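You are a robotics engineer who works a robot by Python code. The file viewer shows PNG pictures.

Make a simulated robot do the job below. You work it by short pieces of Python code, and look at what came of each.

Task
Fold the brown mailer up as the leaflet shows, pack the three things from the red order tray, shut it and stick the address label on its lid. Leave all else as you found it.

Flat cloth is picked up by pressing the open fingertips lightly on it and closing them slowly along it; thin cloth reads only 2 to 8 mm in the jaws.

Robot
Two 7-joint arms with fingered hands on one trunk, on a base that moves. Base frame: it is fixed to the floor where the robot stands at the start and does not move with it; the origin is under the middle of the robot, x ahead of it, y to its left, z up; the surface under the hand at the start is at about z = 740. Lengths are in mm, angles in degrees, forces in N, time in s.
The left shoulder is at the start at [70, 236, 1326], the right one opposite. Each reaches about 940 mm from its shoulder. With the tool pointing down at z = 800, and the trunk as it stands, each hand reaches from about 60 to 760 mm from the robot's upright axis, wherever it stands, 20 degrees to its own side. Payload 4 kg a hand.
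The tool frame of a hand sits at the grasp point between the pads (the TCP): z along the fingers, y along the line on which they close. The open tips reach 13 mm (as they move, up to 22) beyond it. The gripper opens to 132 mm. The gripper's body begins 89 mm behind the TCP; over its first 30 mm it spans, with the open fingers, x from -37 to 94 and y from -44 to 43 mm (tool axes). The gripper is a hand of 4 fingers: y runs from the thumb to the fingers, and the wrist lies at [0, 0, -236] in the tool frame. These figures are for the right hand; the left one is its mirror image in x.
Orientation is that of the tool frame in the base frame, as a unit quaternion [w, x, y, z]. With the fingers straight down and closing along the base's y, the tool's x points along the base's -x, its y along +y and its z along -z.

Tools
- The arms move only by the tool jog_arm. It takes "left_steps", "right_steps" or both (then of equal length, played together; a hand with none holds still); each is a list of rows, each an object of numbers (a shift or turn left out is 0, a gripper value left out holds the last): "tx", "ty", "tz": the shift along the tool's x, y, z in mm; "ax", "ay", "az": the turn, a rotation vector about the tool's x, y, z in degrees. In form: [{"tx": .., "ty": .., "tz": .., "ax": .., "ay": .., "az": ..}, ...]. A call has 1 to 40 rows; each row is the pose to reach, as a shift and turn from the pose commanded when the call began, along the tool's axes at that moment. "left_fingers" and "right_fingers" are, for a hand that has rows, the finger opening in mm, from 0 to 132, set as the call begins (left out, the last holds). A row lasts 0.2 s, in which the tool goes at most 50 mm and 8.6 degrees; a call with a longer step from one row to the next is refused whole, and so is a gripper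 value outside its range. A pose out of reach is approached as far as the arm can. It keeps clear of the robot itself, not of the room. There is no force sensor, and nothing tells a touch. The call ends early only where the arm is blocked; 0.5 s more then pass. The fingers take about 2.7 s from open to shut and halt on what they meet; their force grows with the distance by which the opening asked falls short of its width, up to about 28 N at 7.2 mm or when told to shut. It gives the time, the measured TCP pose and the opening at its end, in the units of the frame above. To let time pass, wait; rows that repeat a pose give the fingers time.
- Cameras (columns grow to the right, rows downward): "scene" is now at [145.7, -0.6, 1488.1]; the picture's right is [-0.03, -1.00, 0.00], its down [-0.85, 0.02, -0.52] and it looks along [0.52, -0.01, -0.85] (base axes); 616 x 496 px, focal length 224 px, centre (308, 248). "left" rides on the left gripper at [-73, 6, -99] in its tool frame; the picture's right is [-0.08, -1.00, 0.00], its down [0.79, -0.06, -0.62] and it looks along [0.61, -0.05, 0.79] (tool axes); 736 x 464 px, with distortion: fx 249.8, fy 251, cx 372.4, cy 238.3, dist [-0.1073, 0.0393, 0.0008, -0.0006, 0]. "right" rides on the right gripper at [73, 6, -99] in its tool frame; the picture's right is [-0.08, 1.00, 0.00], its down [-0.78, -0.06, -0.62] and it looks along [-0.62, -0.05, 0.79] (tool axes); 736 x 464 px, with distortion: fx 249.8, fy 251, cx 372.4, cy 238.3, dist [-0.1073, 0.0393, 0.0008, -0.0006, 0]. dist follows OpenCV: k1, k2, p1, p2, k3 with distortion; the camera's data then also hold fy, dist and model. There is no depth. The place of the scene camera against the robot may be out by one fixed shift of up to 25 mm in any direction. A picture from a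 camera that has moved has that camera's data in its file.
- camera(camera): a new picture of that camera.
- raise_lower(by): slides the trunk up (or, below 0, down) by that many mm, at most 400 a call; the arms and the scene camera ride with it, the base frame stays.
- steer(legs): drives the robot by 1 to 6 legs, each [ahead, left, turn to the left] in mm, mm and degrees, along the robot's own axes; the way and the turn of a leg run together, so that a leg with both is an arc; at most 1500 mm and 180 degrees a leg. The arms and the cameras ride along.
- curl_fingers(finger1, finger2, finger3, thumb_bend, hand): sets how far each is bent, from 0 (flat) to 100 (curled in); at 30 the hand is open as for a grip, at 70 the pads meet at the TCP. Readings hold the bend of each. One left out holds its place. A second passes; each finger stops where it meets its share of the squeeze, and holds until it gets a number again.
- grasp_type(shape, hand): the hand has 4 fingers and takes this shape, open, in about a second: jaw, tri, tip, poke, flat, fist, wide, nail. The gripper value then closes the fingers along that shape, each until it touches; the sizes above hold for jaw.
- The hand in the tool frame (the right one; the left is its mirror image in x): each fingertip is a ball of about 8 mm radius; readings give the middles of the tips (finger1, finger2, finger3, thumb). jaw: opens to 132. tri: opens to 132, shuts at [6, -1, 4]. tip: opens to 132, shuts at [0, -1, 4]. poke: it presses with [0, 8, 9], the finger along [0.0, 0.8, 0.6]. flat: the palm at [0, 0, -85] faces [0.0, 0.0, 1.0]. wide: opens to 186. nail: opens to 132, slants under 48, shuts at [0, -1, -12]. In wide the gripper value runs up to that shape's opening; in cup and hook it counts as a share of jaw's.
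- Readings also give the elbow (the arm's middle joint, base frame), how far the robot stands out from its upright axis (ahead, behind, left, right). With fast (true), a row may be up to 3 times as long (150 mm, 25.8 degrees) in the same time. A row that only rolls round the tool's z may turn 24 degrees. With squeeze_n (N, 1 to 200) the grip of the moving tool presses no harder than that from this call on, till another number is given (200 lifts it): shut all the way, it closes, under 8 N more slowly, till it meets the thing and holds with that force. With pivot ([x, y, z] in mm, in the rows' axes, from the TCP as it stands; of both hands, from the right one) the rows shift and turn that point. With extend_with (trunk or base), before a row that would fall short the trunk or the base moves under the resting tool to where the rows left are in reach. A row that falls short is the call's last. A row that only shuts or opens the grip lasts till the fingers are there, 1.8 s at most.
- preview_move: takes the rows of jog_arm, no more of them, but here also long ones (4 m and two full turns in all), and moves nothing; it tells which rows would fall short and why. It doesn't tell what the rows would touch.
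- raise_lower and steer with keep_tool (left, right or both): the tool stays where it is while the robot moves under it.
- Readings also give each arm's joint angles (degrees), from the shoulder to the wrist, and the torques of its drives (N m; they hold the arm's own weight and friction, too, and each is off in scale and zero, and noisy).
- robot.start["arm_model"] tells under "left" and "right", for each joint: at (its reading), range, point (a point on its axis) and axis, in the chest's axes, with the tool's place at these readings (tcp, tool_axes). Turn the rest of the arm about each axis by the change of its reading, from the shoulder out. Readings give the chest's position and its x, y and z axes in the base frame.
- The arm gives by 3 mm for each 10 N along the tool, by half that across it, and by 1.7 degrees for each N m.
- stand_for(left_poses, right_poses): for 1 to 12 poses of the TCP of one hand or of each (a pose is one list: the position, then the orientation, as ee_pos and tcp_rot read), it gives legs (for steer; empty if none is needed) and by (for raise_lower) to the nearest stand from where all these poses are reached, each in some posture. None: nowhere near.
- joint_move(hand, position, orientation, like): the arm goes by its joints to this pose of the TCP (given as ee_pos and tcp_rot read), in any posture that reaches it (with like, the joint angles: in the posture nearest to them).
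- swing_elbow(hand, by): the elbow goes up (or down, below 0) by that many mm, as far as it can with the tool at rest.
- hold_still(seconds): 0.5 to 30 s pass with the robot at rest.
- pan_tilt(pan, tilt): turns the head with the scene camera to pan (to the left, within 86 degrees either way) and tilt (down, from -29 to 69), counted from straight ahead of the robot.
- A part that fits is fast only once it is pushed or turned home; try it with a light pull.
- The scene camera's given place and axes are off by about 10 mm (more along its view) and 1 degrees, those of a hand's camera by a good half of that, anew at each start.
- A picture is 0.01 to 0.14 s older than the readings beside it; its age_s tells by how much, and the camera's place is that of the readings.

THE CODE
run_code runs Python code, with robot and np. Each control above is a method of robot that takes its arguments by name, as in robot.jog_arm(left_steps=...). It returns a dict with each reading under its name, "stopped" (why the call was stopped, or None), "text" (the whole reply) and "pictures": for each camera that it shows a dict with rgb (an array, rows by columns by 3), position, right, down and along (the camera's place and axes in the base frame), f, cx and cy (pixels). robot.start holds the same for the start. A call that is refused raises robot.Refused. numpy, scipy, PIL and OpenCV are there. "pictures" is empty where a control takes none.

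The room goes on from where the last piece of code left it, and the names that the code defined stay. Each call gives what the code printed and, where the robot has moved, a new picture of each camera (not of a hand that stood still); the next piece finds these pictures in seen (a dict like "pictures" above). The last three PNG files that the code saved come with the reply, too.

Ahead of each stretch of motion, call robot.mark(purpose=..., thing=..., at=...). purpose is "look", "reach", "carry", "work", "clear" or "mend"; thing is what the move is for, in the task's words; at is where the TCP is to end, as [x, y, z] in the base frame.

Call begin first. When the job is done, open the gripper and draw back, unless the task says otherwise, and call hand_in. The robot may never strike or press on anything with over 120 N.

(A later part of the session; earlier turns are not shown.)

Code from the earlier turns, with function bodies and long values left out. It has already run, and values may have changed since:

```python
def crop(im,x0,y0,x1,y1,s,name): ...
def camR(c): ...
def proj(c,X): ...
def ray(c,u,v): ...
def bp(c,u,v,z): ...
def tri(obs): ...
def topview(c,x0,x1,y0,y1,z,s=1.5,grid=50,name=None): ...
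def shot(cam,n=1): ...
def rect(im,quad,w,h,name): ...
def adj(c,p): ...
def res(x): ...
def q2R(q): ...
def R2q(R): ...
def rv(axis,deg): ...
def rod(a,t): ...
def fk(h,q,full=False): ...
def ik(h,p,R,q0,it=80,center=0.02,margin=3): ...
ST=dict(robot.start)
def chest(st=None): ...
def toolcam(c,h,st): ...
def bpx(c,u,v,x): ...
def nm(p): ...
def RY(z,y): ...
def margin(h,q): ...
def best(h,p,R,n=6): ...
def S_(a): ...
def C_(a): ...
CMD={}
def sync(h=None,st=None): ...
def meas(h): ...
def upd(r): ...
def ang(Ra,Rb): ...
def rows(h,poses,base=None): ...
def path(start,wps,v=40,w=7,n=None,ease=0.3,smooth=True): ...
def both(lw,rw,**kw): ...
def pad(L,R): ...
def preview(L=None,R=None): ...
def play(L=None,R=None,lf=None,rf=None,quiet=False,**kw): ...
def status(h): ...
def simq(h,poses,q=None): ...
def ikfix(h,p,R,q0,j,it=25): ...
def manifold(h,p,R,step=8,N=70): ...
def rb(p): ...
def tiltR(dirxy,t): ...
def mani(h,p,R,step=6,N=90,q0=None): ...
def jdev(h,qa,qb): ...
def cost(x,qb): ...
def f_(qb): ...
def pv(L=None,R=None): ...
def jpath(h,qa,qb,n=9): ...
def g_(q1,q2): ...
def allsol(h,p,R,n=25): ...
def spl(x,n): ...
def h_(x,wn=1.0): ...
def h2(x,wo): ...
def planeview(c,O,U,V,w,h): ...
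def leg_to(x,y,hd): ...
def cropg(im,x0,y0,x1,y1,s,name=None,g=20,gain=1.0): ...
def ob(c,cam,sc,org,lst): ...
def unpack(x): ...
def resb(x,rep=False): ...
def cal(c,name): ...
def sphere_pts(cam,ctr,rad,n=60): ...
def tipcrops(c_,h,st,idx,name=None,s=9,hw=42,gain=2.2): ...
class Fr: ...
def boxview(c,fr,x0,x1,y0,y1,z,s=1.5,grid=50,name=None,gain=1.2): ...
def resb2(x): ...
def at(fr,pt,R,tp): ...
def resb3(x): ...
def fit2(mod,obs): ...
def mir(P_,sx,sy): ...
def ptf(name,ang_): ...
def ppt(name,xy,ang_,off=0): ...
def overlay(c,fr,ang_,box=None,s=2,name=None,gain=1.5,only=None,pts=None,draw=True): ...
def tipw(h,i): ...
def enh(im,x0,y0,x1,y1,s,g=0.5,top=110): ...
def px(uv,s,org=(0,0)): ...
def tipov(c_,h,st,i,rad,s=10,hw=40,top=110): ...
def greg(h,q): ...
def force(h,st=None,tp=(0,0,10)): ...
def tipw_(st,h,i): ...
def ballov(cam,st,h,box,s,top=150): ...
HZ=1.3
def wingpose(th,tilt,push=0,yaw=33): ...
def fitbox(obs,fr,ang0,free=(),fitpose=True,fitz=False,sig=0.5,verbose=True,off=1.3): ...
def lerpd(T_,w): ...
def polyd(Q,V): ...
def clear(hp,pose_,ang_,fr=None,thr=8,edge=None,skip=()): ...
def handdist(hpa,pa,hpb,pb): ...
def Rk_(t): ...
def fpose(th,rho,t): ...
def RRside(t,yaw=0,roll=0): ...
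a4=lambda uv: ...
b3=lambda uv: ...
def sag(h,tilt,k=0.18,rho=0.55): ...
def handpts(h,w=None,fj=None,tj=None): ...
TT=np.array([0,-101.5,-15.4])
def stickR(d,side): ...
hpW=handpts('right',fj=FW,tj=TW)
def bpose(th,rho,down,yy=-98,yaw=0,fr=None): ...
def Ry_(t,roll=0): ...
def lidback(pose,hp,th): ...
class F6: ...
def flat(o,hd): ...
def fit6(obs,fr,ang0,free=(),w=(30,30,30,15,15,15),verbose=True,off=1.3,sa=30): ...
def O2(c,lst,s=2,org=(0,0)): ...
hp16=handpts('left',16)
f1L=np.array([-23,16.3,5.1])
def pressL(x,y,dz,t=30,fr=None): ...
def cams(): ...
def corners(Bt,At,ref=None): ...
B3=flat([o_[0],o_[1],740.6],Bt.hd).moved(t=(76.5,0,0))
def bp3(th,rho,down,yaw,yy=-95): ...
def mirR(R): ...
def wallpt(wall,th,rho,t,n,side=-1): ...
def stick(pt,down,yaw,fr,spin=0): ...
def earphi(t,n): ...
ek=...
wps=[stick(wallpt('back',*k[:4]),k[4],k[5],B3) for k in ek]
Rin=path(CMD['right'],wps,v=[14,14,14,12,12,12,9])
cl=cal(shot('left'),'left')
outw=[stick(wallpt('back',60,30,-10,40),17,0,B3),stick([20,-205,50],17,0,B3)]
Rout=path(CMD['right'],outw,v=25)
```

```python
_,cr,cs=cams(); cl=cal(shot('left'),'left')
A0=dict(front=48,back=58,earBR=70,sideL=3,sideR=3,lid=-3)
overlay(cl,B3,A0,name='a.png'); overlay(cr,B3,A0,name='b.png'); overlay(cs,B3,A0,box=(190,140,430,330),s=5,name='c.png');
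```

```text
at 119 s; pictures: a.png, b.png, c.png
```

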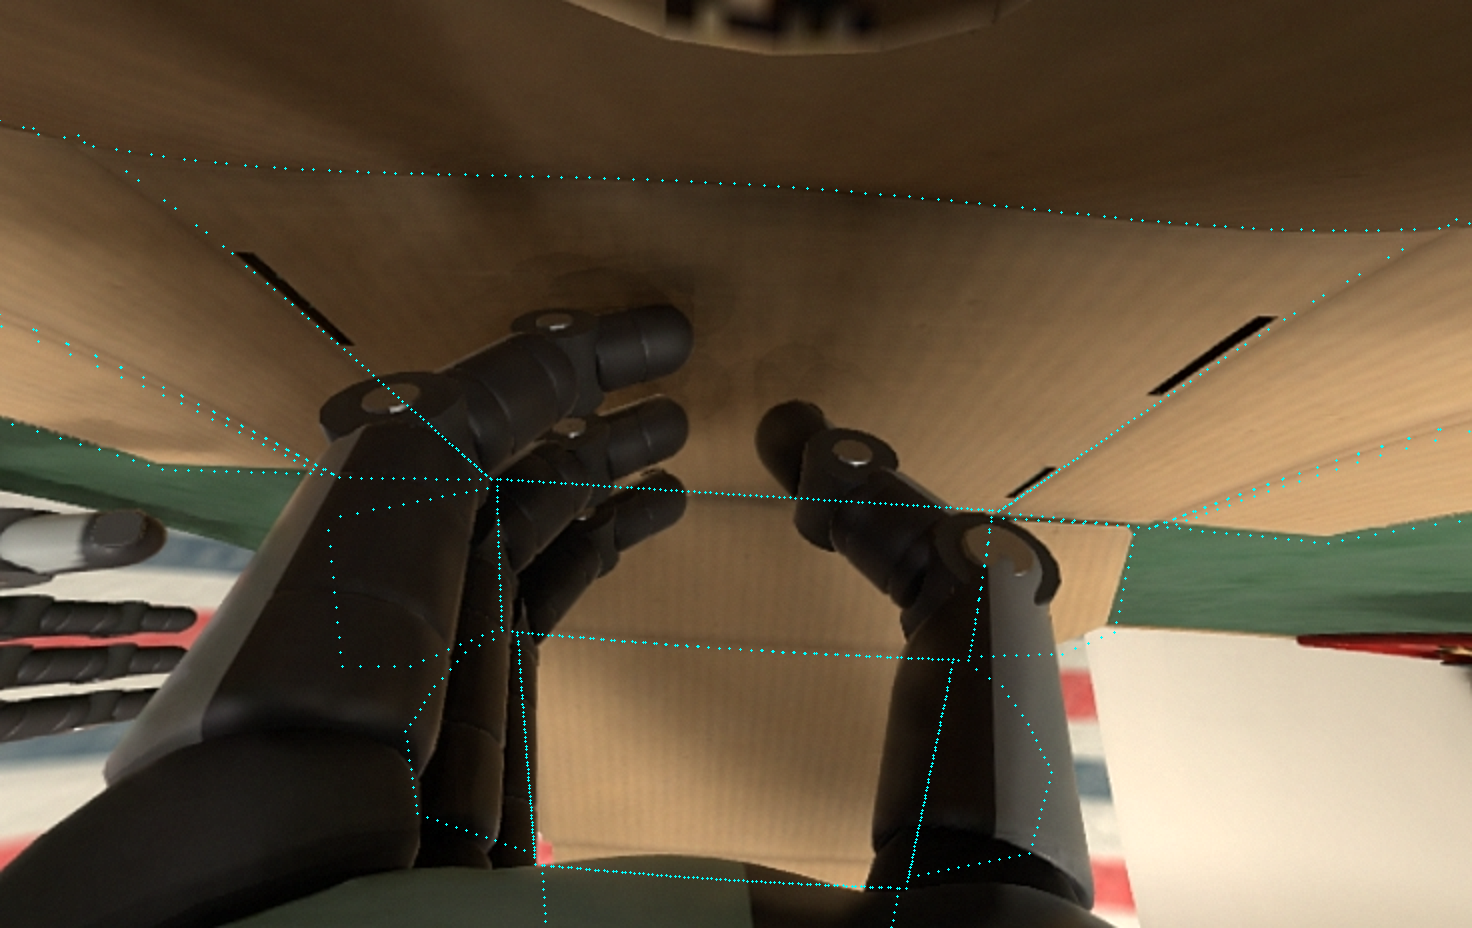

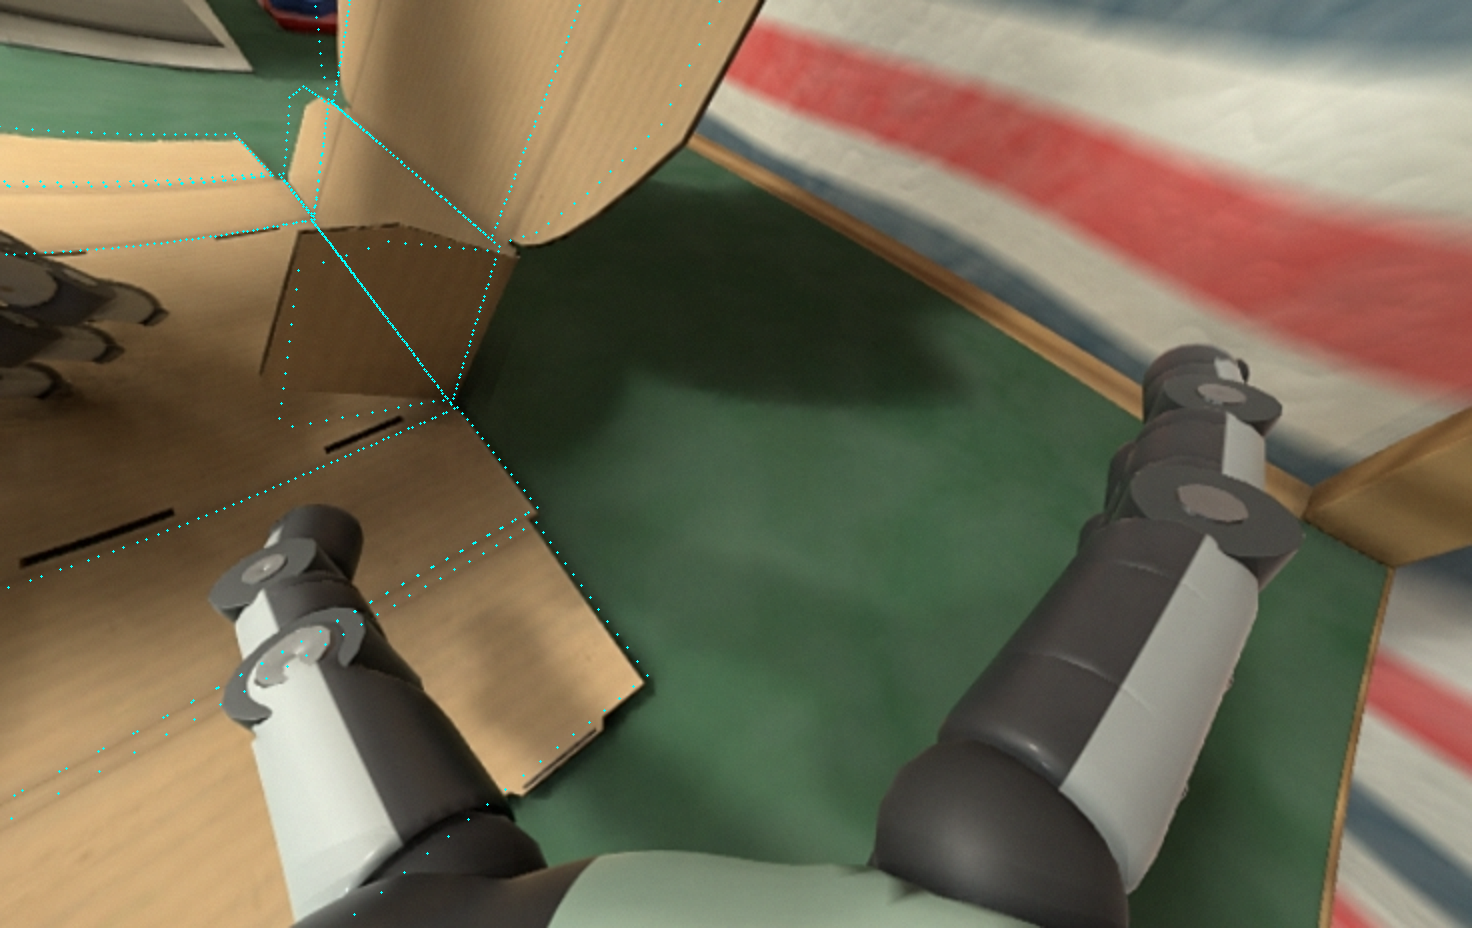

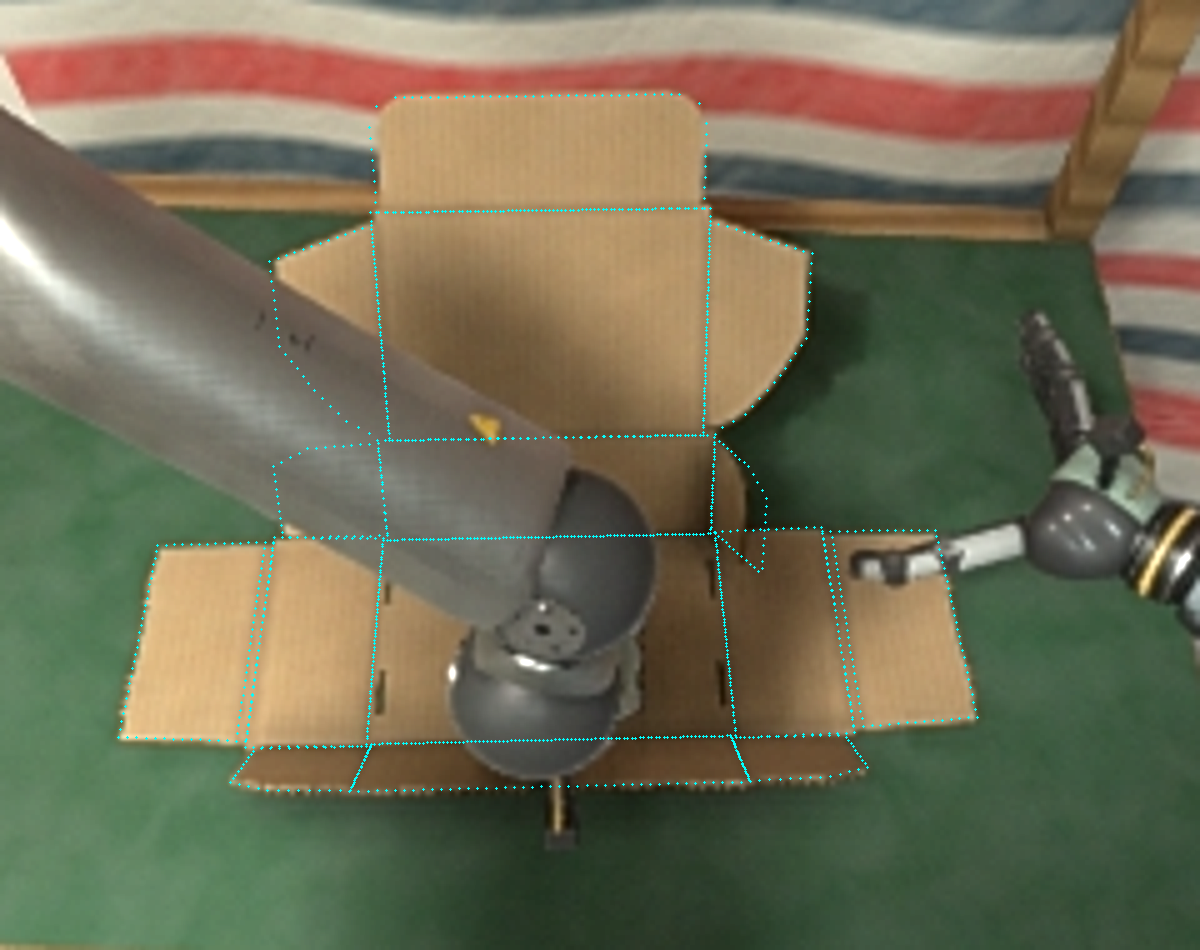

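```python
obs=O2(cl,[('base',(-56.6,-112),(246,253)),('base',(-24.7,-112),(349,345)),('base',(-56.6,112),(1269,317)),('base',(-24.7,112),(1155,393)),('base',(24.7,112),(1052,468)),('base',(56.6,112),(1011,497))])
obs+=O2(cr,[('base',(-56.6,-112),(22,564)),('base',(-24.7,-112),(173,512)),('base',(24.7,-112),(326,451)),('base',(56.6,-112),(402,418)),('innerR',(71,-273.7),(643,682)),('lid',(153.7,-107),(516,243)),('wingR',(217.9,-173.6),(686,145)),('earBR',(134.4,-188),(298,231),-1.3),('earBR',(147,-163),(398,224),-1.3),('innerL',(71,273.7),(241,141)),('earBL',(134.4,188),(305,106))])
obs+=O2(cs,[('innerR',(71,-273.7),(936,532)),('innerR',(-71,-273.7),(976,717)),('innerL',(71,273.7),(158,548)),('innerL',(-71,273.7),(120,738)),('earFL',(-134.4,188),(232,783)),('earFR',(-134.4,-188),(868,768)),('wingR',(272.8,-173.4),(810,254)),('wingL',(272.8,173.4),(273,262))],5,(190,140))
B4,A4=fit6(obs,B3,A0,free=('front','back','lid','sideL','sideR','earBR','earBL'))
corners(B4,A4,B3)
overlay(cr,B4,A4,name='b.png');
```

```text
shift [-0.9, -0.1, 0.2, -0.0, 0.1, -0.1] {'front': 47.0, 'back': 51.8, 'lid': -1.6, 'sideL': 0.8, 'sideR': 1.3, 'earBR': 82.4, 'earBL': -2.4} 
res [0.5, -0.0, 1.0, -0.1, -0.3, 0.1, -0.6, 1.2, 0.2, -0.7, -0.9, -0.0, -1.5, 0.7, -0.0, 0.3, -0.4, 0.2, 0.3, 0.3, 1.3, -0.4, -4.9, -0.5, -0.7, 0.4, 0.2, -0.2, 0.2, -0.2, -1.4, 0.2, 0.1, -0.1, -0.2, 0.3, 0.1, 0.7, 0.4, 0.3, 0.1, 0.5, -0.4, -0.0, 0.0, 0.0, -0.6, -0.6, 0.6, -0.7]
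base (-76.5, 118) [-77.3 118.    0.3]
base (76.5, 118) [ 75.7 117.9  -0. ]
base (-76.5, -118) [ -77.5 -118.     0.4]
base (76.5, -118) [  75.5 -118.1    0.1]
innerL (-71, 273) [-71.6 273.    2.3]
innerL (71, 273) [ 70.4 272.9   2. ]
innerR (-71, -273) [ -72.2 -273.     4.1]
innerR (71, -273) [  69.8 -273.1    3.8]
front (-152, 0) [-129.7    0.1   56.1]
tuck (369, 86) [262.7  85.7 226.1]
at 119 s; pictures: b.png
```

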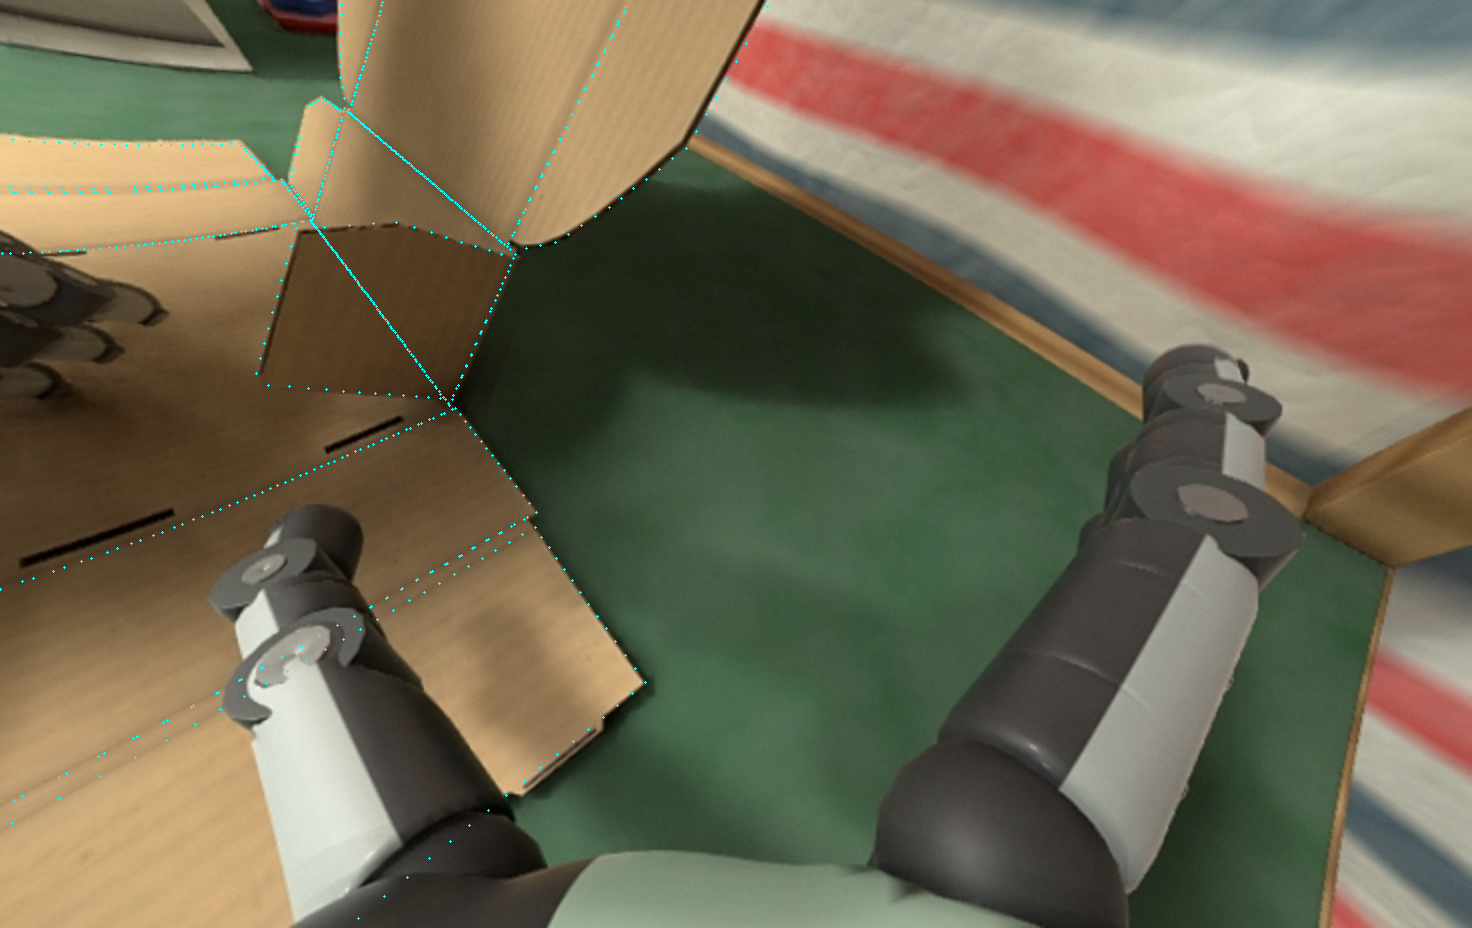

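```python
B4=flat([B4.o[0],B4.o[1],740.6],B4.hd); B=B4
AN=dict(front=47,back=52,lid=-2,earBR=82,sideL=1,sideR=1.3)
def pressL(x,y,dz,t=30,fr=None): return at(fr or B,[x,y,2.6+7.8+dz],Ry_(t),f1L)
Lw=[pressL(-45,-21,8,29),pressL(-10,-12,22,18),pressL(17,-8,8,10),pressL(17,-8,-12,10)]
Lp=path(CMD['left'],Lw,v=[14,16,14,7])
for th in (47,70,90,110,130,150,176): print(th,clear(hp16,pressL(17,-8,0,10),dict(AN,front=th),B,thr=20,skip=('base',)))
def fst(th,rho,down,yaw,t=17,n=-10.8): return stick(wallpt('front',th,rho,t,n),down,yaw,B)
Rw=[stick([-95,-212,48],15,3,B),stick([-134,-200,38],12,6,B),fst(47,62,12,6,t=10,n=-14)]
Rp=path(CMD['right'],Rw,v=25)
fk_=[(52,62,12,6),(70,62,11,5),(90,62,11,4),(110,62,12,3),(130,62,14,2),(150,61,17,1),(165,60,20,0),(178,60,22,0)]
Rs_=path(Rp[-1],[fst(*k) for k in fk_],v=11)
for P_ in Rp: print(B.inv(P_[0]+P_[1]@TT).round(0),clear(hpW,P_,AN,B,thr=12))
for k in fk_: print(k,clear(hpW,fst(*k),dict(AN,front=k[0]),B,thr=14),handdist(hpW,fst(*k),hp16,Lw[-1]))
print(len(Lp),len(Rp),len(Rs_),pv(Lp,Rp+Rs_),simq('right',Rp),simq('right',Rp+Rs_),simq('left',Lp))
```

```text
47 back:f3.0tip 13+, table:f1.0tip 3
70 back:f3.0tip 13+, table:f1.0tip 3
90 front:cam 17+, back:f3.0tip 13+, table:f1.0tip 3
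110 front:cam 16-, back:f3.0tip 13+, table:f1.0tip 3
130 back:f3.0tip 13+, table:f1.0tip 3
150 front:f1.1 12+, back:f3.0tip 13+, table:f1.0tip 3
176 front:f1.0tip 9-, back:f3.0tip 13+, table:f1.0tip 3
[   6. -208.   50.] 
[ -12. -210.   50.] 
[ -31. -212.   50.] 
[ -51. -213.   49.] 
[ -72. -213.   49.] 
[ -94. -212.   48.] 
[-118. -209.   43.] earFR:th.0tip 10-
[-134. -200.   38.] earFR:th.0tip 12-, table:block 8
[-137. -187.   38.] earFR:th.0tip 10-, table:block 7
[-139. -169.   37.] earFR:th.0 10-, table:block 7
[-139. -149.   37.] earFR:th.1 7-, table:block 7
[-135. -127.   37.] front:th.0tip 11-, earFR:th.1 3-, table:block 7
[-129. -105.   37.] front:th.0 1-, earFR:th.2 -3-, table:block 7
(52, 62, 12, 6) front:th.1 -3-, earFR:th.2 -6-, table:block 13 th.0tip/cam 104
(70, 62, 11, 5) front:th.1 -2-, earFR:th.2 -3- th.0tip/cam 92
(90, 62, 11, 4) front:th.1 -1-, earFR:th.1 -1- th.0tip/cam 82
(110, 62, 12, 3) front:th.0tip -0-, earFR:th.1 0- th.0tip/f1.2 78
(130, 62, 14, 2) front:th.0tip -0-, earFR:th.1 1- th.0tip/f1.2 63
(150, 61, 17, 1) front:th.0tip 0-, earFR:th.1 3- th.0tip/f1.2 54
(165, 60, 20, 0) front:th.0tip 0-, earFR:th.0 4-, innerR:block 14+ th.0tip/f1.2 52
(178, 60, 22, 0) base:th.0tip 2+, front:th.0tip 0-, earFR:th.0 5-, sideR:th.1 8+, innerR:block 6+, table:th.0tip 5 th.0tip/f1.2 55
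12 13 16 every row is in reach (array([-16.,  52., -43., 104.,  17.,  20., 112.]), 40) (array([  1.,  42., -34.,  92., -11.,  11., 105.]), 39) (array([  74.,   10., -105.,   81.,  -66.,  -22.,   69.]), 12)
at 119 s; pictures: scene
```

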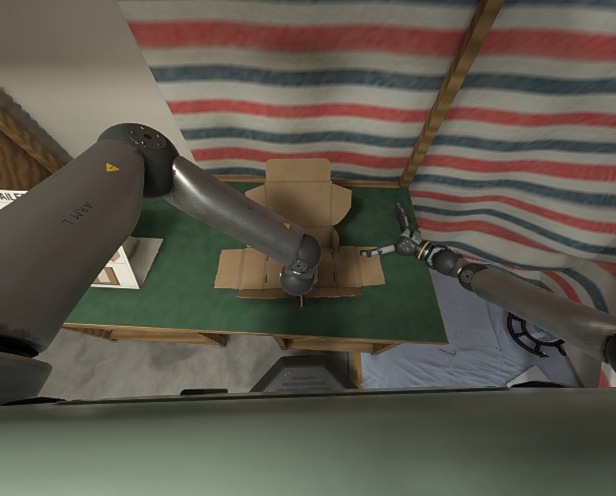

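```python
Rw=[stick([-95,-212,49],15,3,B),stick([-136,-198,39],12,6,B),fst(47,63,12,7,t=12,n=-17)]
Rp=path(CMD['right'],Rw,v=25)
robot.mark(purpose='reach',thing='brown mailer: front wall (left hand holds the base)',at=[float(x) for x in Rp[-1][0]])
r=play(Lp,Rp)
fL=B.R.T@force('left')[0]; print(fL,B.inv(tipw('left',0)),ST['left_fingertips'])
assert 15<fL[2]<55
fk_=[(54,62,12,6),(70,62,11,5),(90,62,11,4),(110,62,12,3),(130,62,14,2),(150,61,18,1),(165,60,21,0),(177,60,24,0)]
Rs_=path(CMD['right'],[fst(*k) for k in fk_],v=11)
robot.mark(purpose='work',thing='brown mailer: crease the front wall so that it stands',at=[float(x) for x in Rs_[-1][0]])
r=play(None,Rs_)
print(B.R.T@force('left')[0],B.R.T@force('right')[0],B.inv(tipw('right',3)))
cl=cal(shot('left'),'left'); overlay(cl,B,dict(AN,front=172),name='a.png');
```

```text
left pos [ 522.6 -438.4  757.6] err [-1.7 -3.9  9.6] rot err [-0.7  0.8  0.1] w 17.7 q [  85.    6. -120.   86.  -57.  -12.   80.]
right pos [ 391.  -586.   791.1] err [ 0.1 -0.3  0.4] rot err [ 0.1 -0.1 -0. ] w 185.9 q [ -7.  57. -60. 104.  30.  18. 117.]
[ 0.8 -5.1 18.5] [16.  -8.8 10.3] [[-22.9, 12.8, 3.2], [0.6, 15.8, 5.0], [23.6, 15.3, 5.0], [0.5, -16.8, 2.9]]
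right pos [ 504.2 -591.7  793.9] err [-10.    5.   14.1] rot err [4.6 4.  2.2] w 185.9 q [ 16.  54. -60.  97.   3.  10. 123.]
[ 2.9  2.3 21. ] [-27.2  -7.5  30. ] [-33.4 -97.8  40.3]
at 126 s; pictures: scene, right, left, a.png
```

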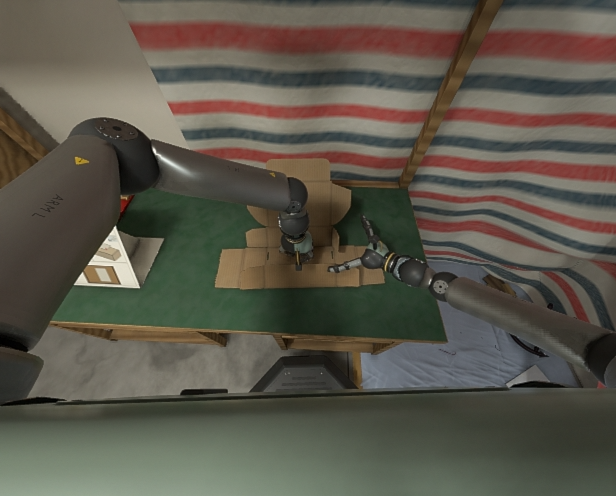

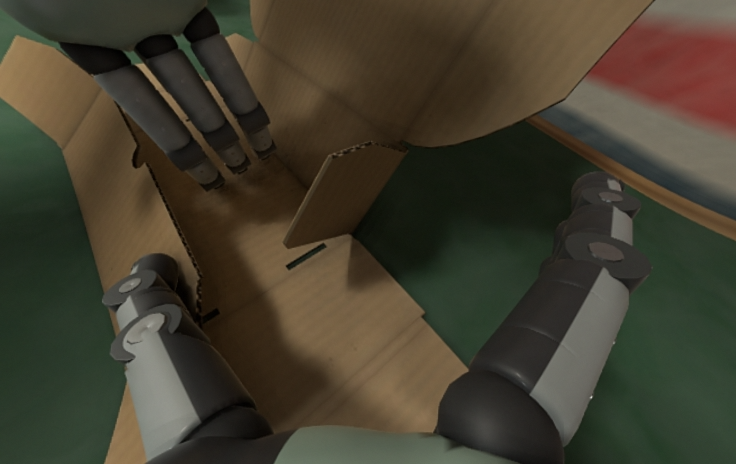

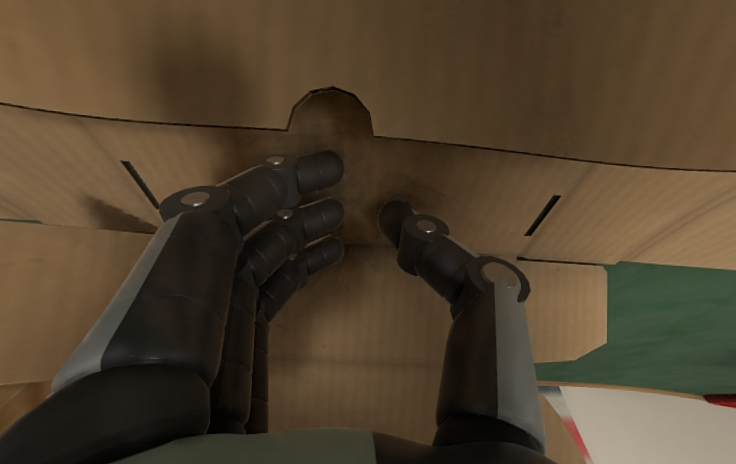

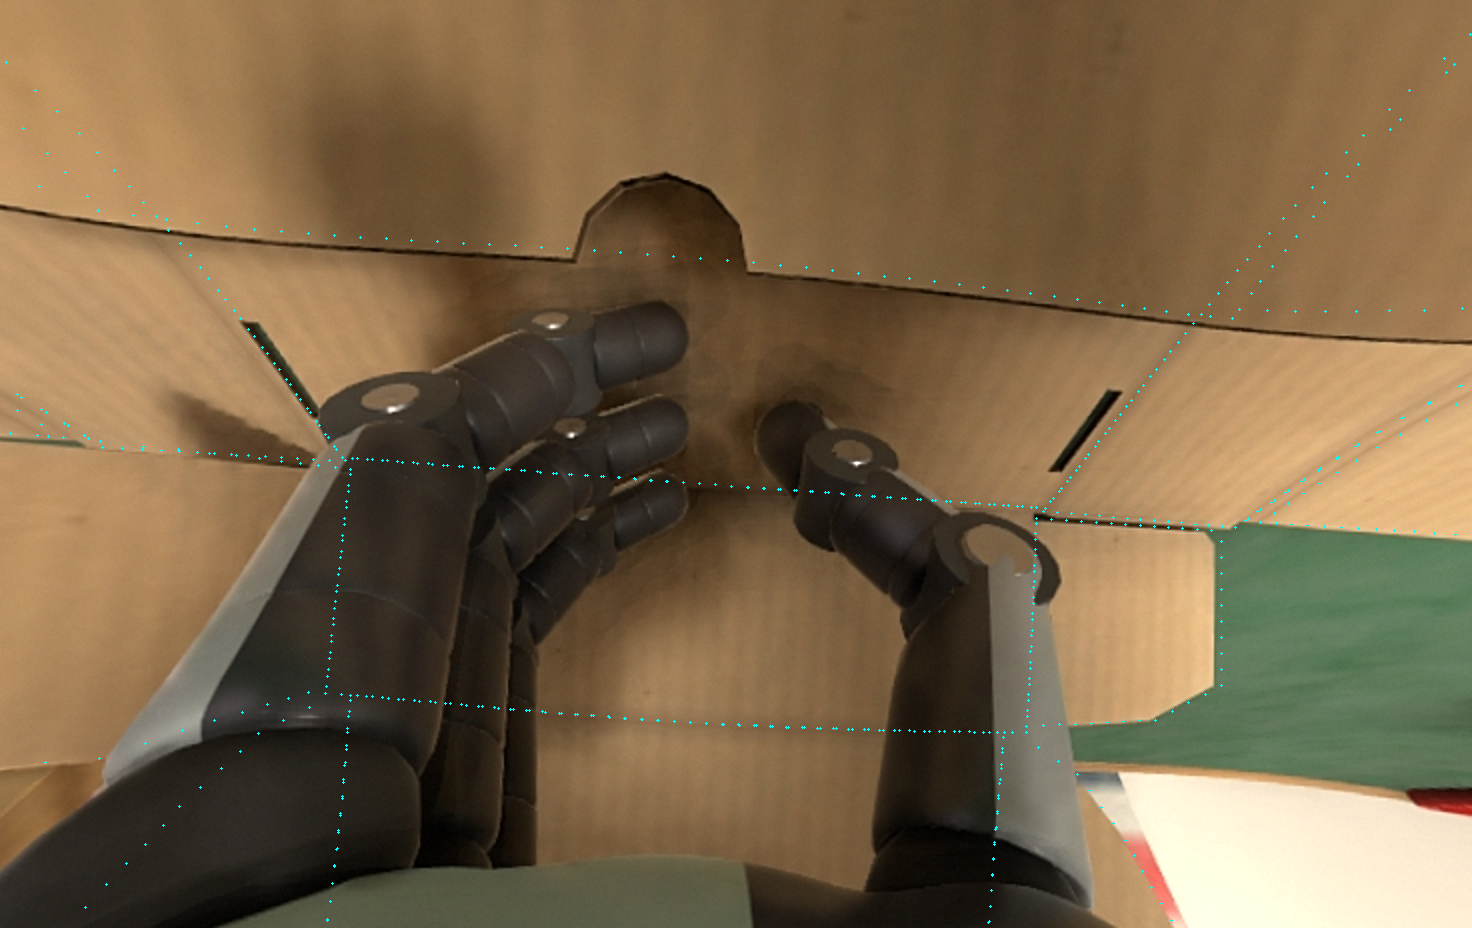

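```python
wps=[fst(160,60,21,0),fst(140,58,18,1),fst(115,52,17,2,t=10),fst(92,42,17,3,t=-8),fst(76,34,18,3,t=-46,n=-18)]
Rs_=path(CMD['right'],wps,v=16)
for P_ in Rs_[-3:]: print(clear(hpW,P_,dict(AN,front=78),B,thr=14))
robot.mark(purpose='reach',thing='brown mailer: right front ear',at=[float(x) for x in Rs_[-1][0]])
r=play(None,Rs_)
print(B.R.T@force('left')[0],B.R.T@force('right')[0],B.inv(tipw('right',3)))
```

```text
earFR:th.2 -3-
earFR:th.1 2-
earFR:th.1 6-
right pos [ 412.7 -643.4  791.1] err [ 0.3 -0.1  1.1] rot err [ 0.2 -0.1 -0. ] w 185.9 q [ -1.  63. -58. 101.  23.  20. 121.]
[-3.   0.9 25.9] [-1.1  0.5 -3.9] [-102.9 -162.    31.3]
at 129 s; pictures: scene, right
```

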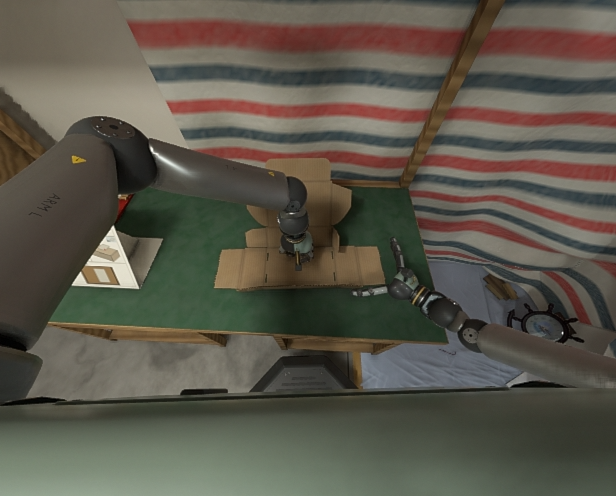

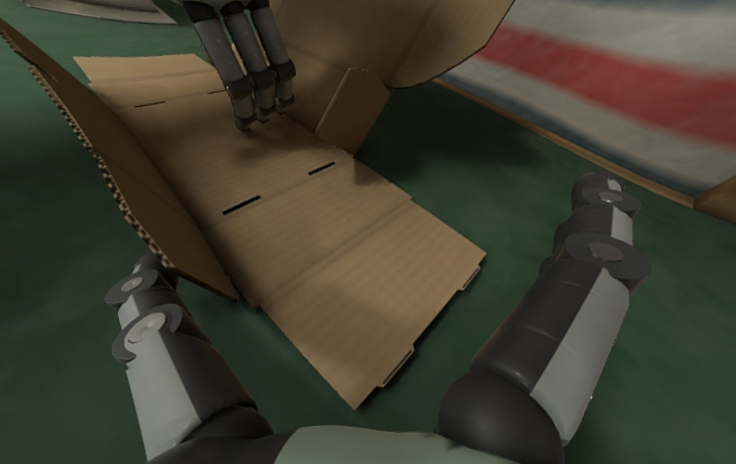

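```python
_,cr,cs=cams(); cl=cal(shot('left'),'left')
A0=dict(AN,front=78)
overlay(cl,B,A0,name='a.png'); overlay(cr,B,A0,name='b.png'); overlay(cs,B,A0,box=(190,140,430,330),s=5,name='c.png');
```

```text
at 129 s; pictures: a.png, b.png, c.png
```

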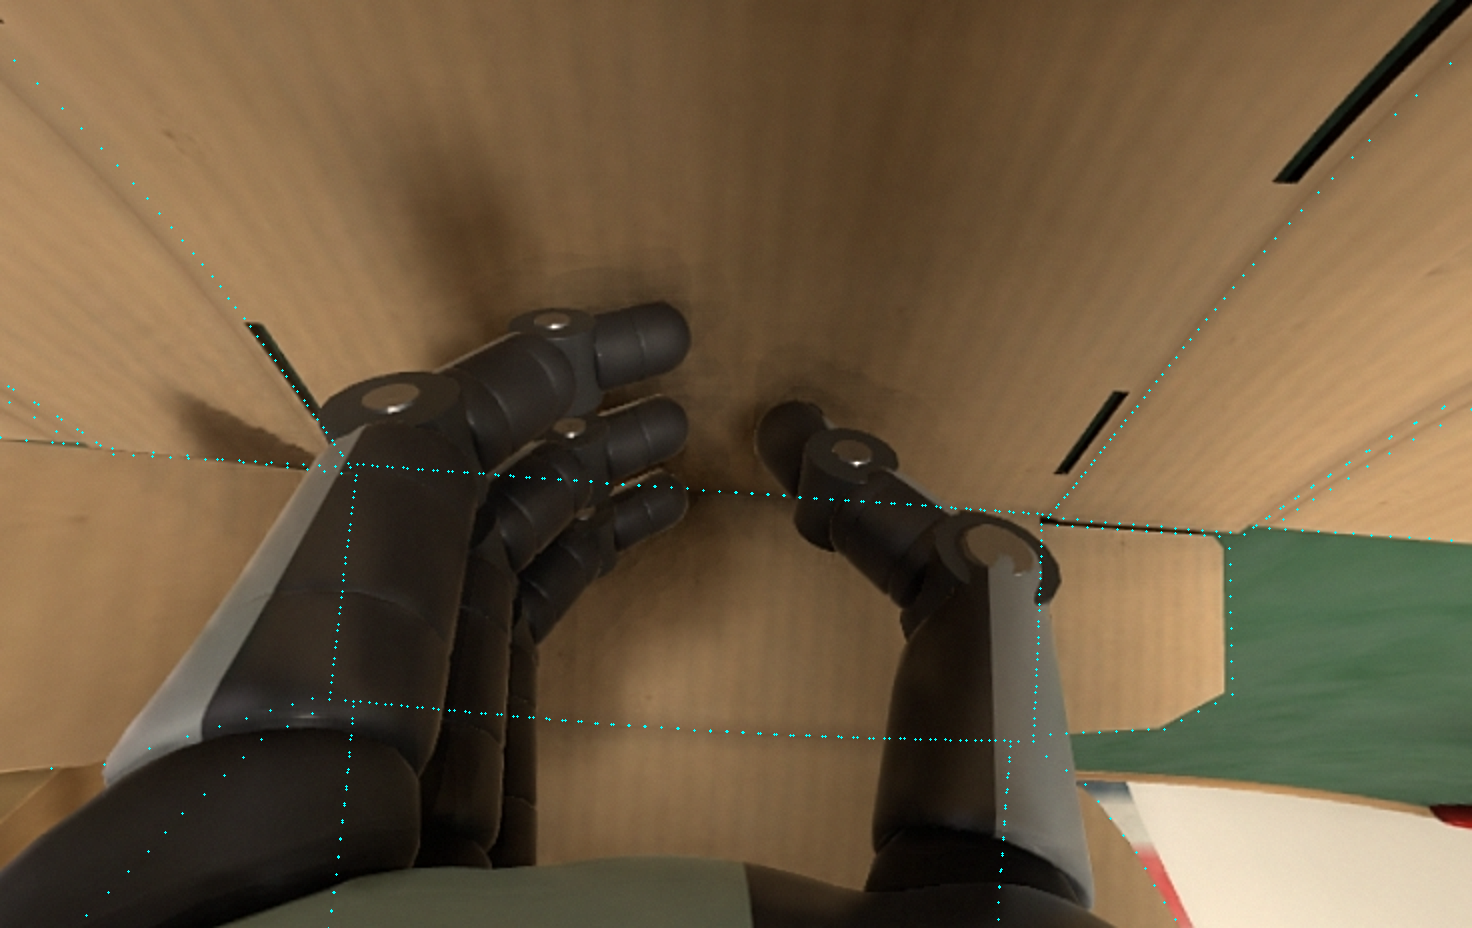

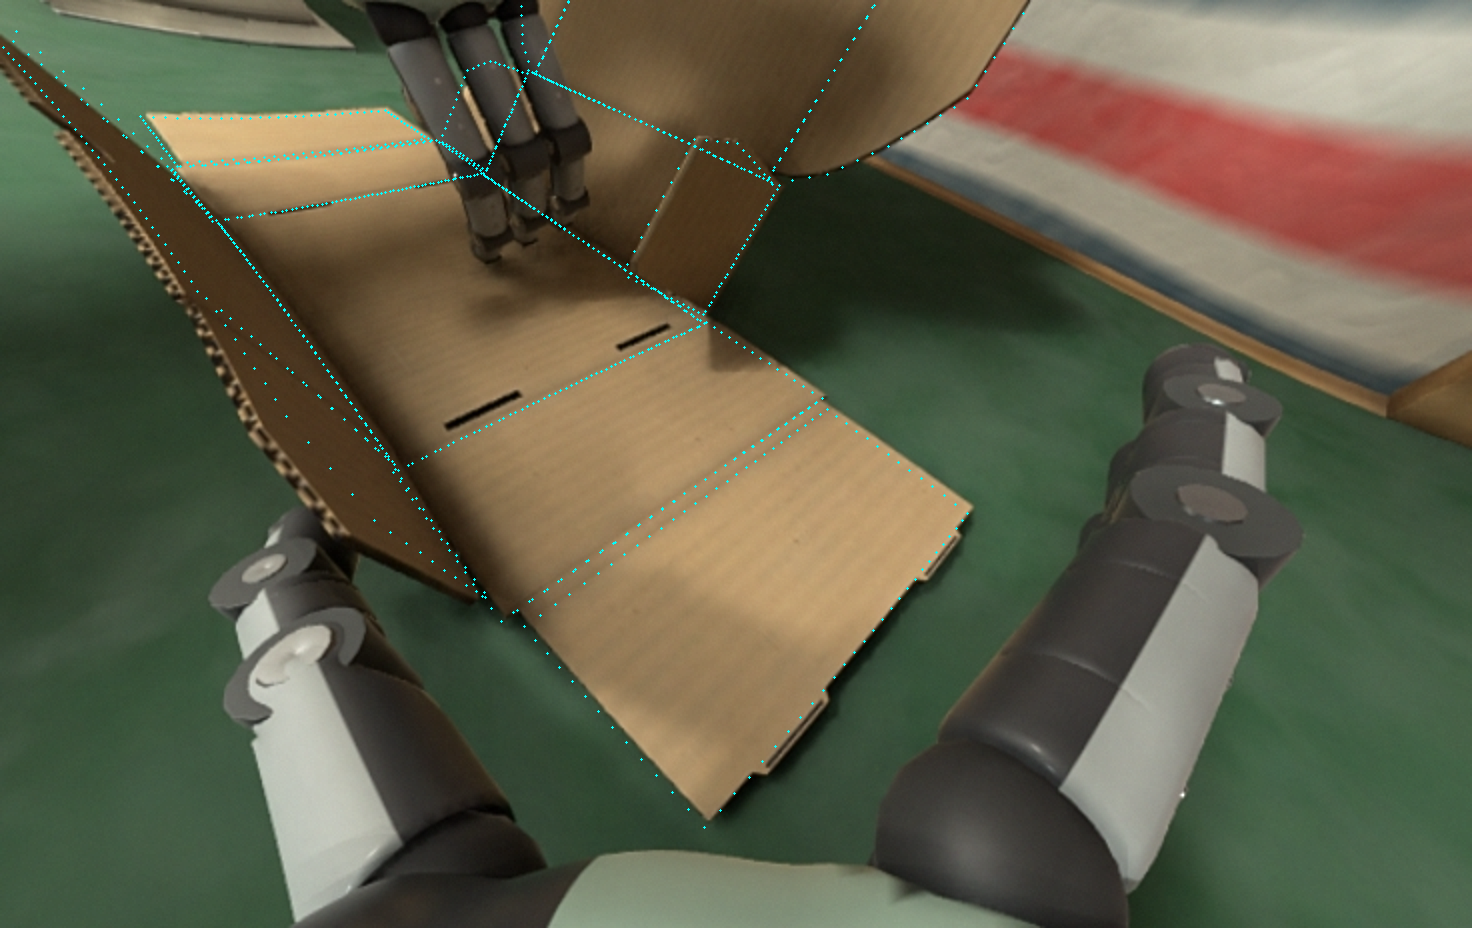

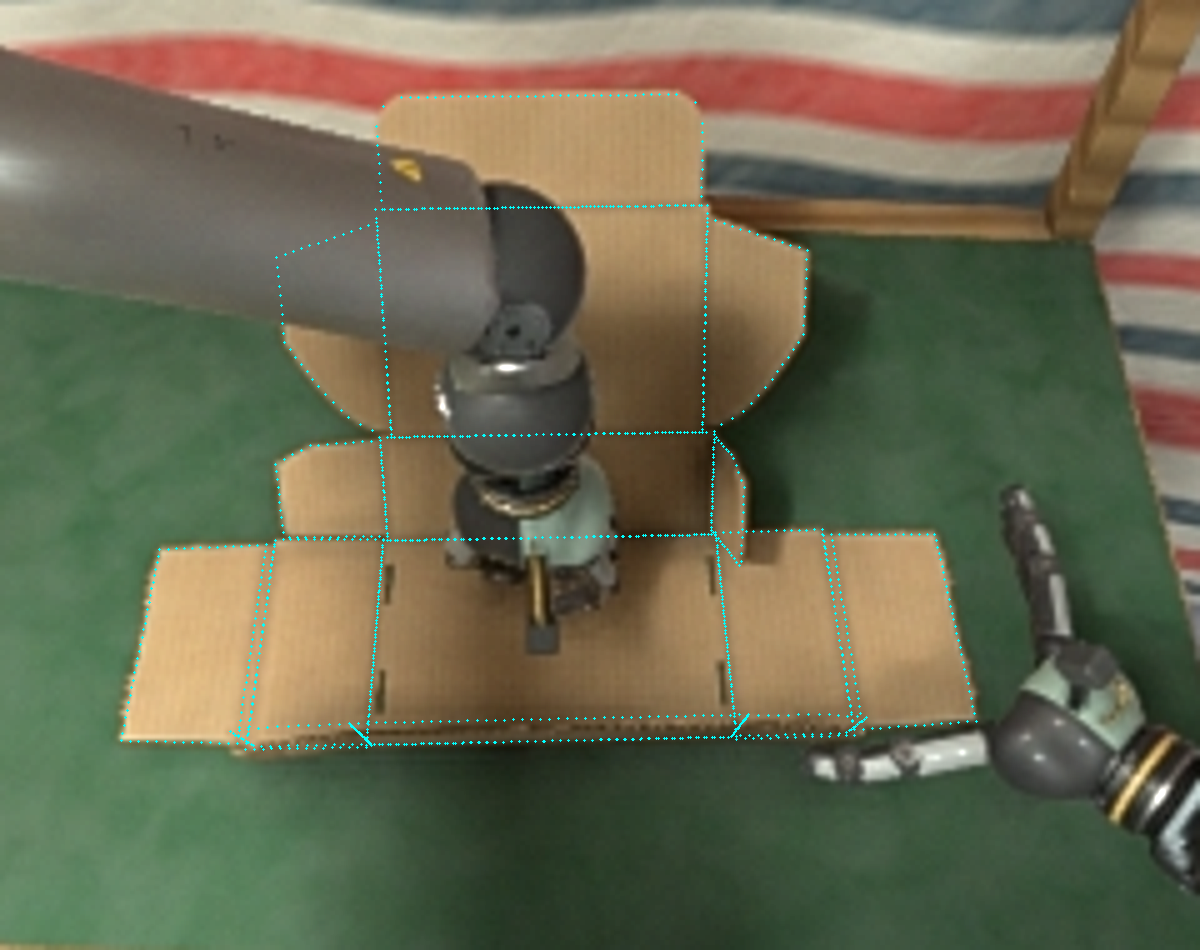

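```python
obs=O2(cr,[('base',(-56.6,-112),(446,427)),('base',(-24.7,-112),(520,394)),('base',(24.7,-112),(618,347)),('base',(56.6,-112),(669,327)),('innerR',(71,-273.7),(972,509)),('innerR',(-71,-273.7),(709,818)),('earFR',(-134.4,-188),(338,536),0),('earFR',(-84,-188),(470,600),0),('front',(-152,-11),(60,135),0),('innerL',(71,273.7),(389,108)),('innerL',(-71,273.7),(146,115)),('earBR',(134.4,-188),(698,139),0),('wingR',(217.9,-173.6),(968,93))])
obs+=O2(cl,[('base',(24.7,-112),(254,324)),('base',(24.7,112),(1120,393)),('base',(56.6,112),(1062,472)),('base',(-24.7,112),(1285,182)),('earBL',(134.4,188),(1224,693))])
B5,A5=fit6(obs,B,A0,free=('front','back','earFR','sideL','sideR','earBR'))
overlay(cr,B5,A5,name='b.png'); print(clear(hpW,meas('right'),A5,B5,thr=10))
```

```text
shift [1.1, -0.1, -0.6, -0.7, 0.3, -0.0] {'front': 74.3, 'back': 52.1, 'earFR': -3.6, 'sideL': 2.2, 'sideR': 0.7, 'earBR': 80.8} 
res [-1.2, 1.2, -0.7, 0.2, -1.0, 1.7, -0.1, 0.1, 0.0, -0.2, -0.2, 2.9, -0.0, -0.1, 0.8, 2.1, -0.1, -0.9, -1.1, 1.2, -1.6, 0.3, 0.3, -0.7, -0.2, -0.0, 6.9, 3.6, 0.8, 0.0, -0.5, 0.8, -2.3, 4.9, 1.7, -2.8]
earFR:th.1 -0-
at 129 s; pictures: b.png
```

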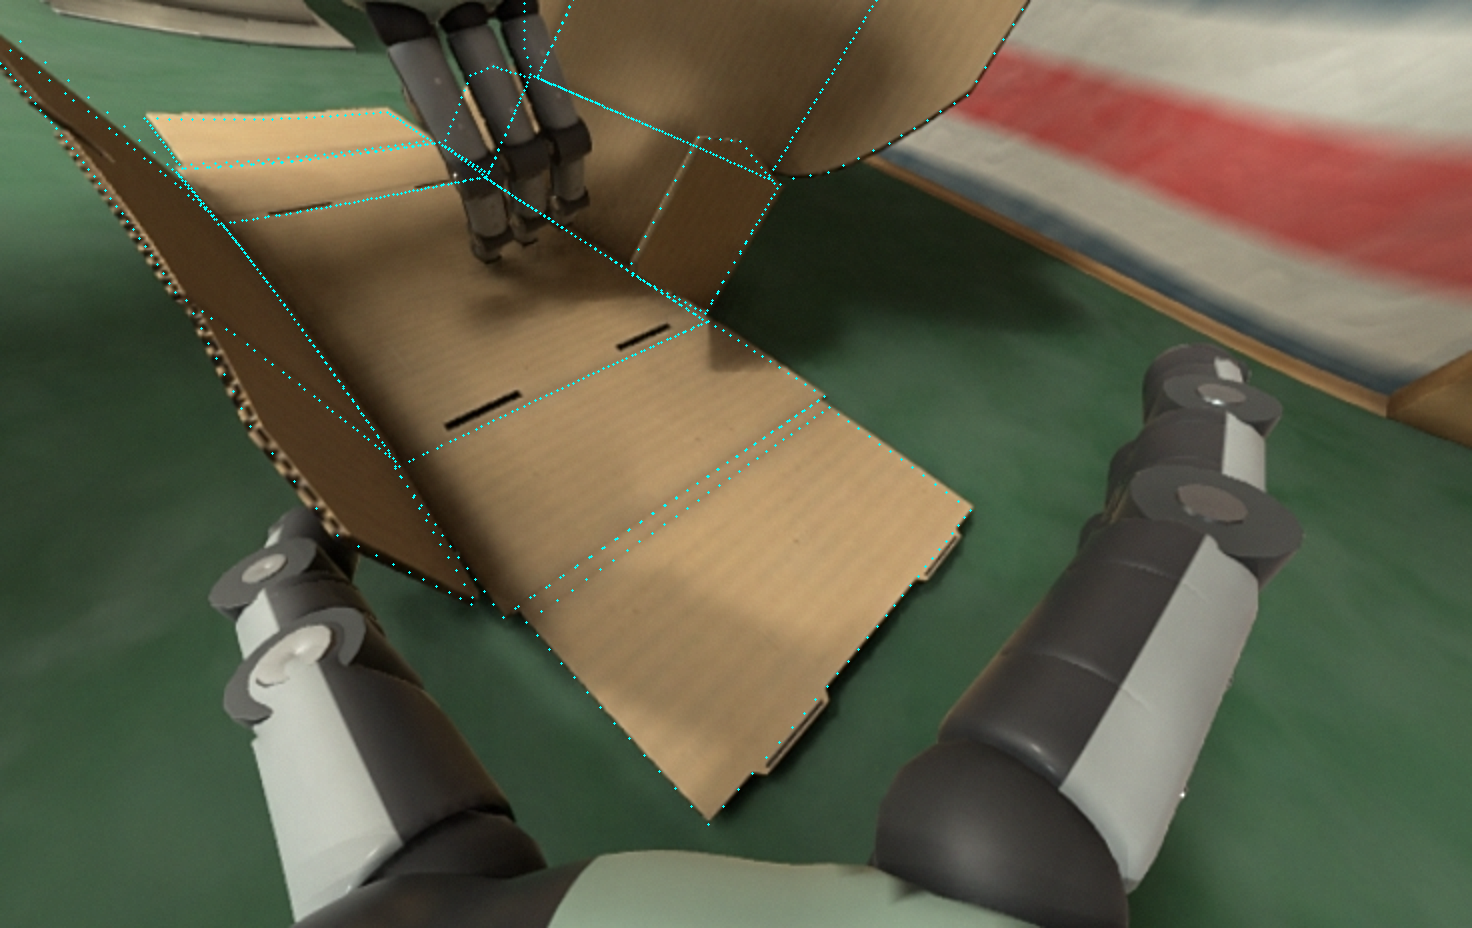

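```python
ek=[(86,30,-46,-8,19,3),(88,27,-40,22,19,2),(80,25,-12,38,19,0),(72,25,15,36,18,0),(68,25,33,35,18,0)]
wps=[stick(wallpt('front',*k[:4]),k[4],k[5],B) for k in ek]
for k,P_ in zip(ek,wps):
    ph=max(0,earphi(k[2],k[3]))
    print(k,wallpt('front',*k[:4]).round(0),round(ph),clear(hpW,P_,dict(AN,front=k[0],earFR=ph),B,thr=14),handdist(hpW,P_,hp16,meas('left')))
Rin=path(CMD['right'],wps,v=[12,12,12,12,9])
outw=[stick(wallpt('front',72,28,-8,42),18,0,B),stick([-35,-205,48],17,0,B)]
Rout=path(Rin[-1],outw,v=25)
print(pv(None,Rin+Rout))
robot.mark(purpose='work',thing='brown mailer: fold the right front ear in',at=[float(x) for x in Rin[-1][0]])
r=play(None,Rin); print(B.R.T@force('right')[0])
robot.mark(purpose='clear',thing='brown mailer: right front ear',at=[float(x) for x in Rout[-1][0]])
r=play(None,Rout)
```

```text
(86, 30, -46, -8, 19, 3) [ -87. -161.   31.] 4 earFR:th.1 -1- th.0tip/f1.2 140
(88, 27, -40, 22, 19, 2) [ -55. -155.   29.] 42 earFR:th.0tip -0- th.0tip/f1.2 119
(80, 25, -12, 38, 19, 0) [ -43. -127.   33.] 88 earFR:th.0tip 0- th.0tip/f1.2 89
(72, 25, 15, 36, 18, 0) [ -50. -100.   36.] 129 earFR:th.0tip 0- th.0tip/f1.2 70
(68, 25, 33, 35, 18, 0) [-53. -82.  38.] 146 earFR:th.0tip 0- th.0tip/f1.2 61
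every row is in reach
right pos [ 482.9 -574.1  795.7] err [ 0.8  0.7 -0.7] rot err [-0.1 -0.1  0.1] w 185.5 q [  9.  54. -60. 100.  13.  12. 118.]
[ 0.5  1.2 -3.4]
right pos [ 473.  -699.   804.8] err [ 1.8  0.  -1. ] rot err [-0.  -0.1  0.2] w 185.0 q [  9.  63. -56.  92.  13.  27. 128.]
at 134 s; pictures: scene, right
```

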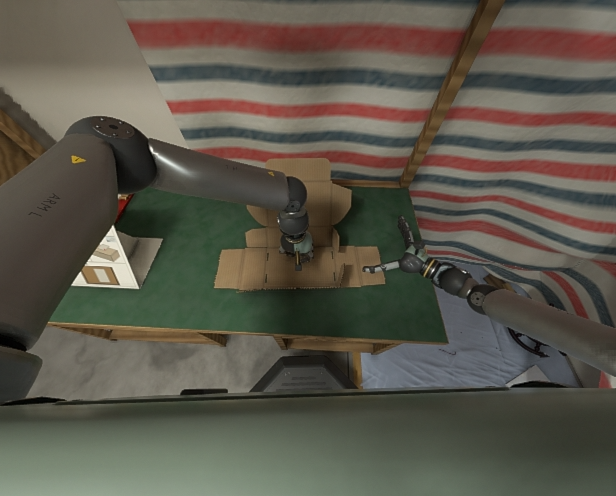

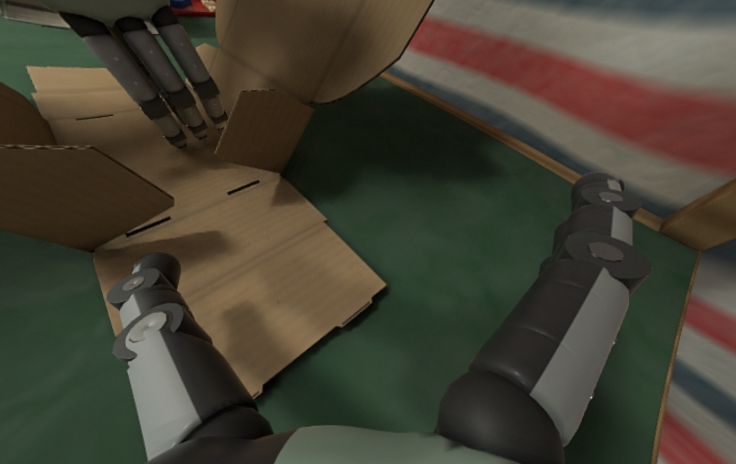

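```python
_,cr,cs=cams(); cl=cal(shot('left'),'left')
A0=dict(AN,front=70,earFR=70)
overlay(cr,B,A0,name='b.png'); overlay(cs,B,A0,box=(190,140,430,330),s=5,name='c.png');
```

```text
at 134 s; pictures: b.png, c.png
```

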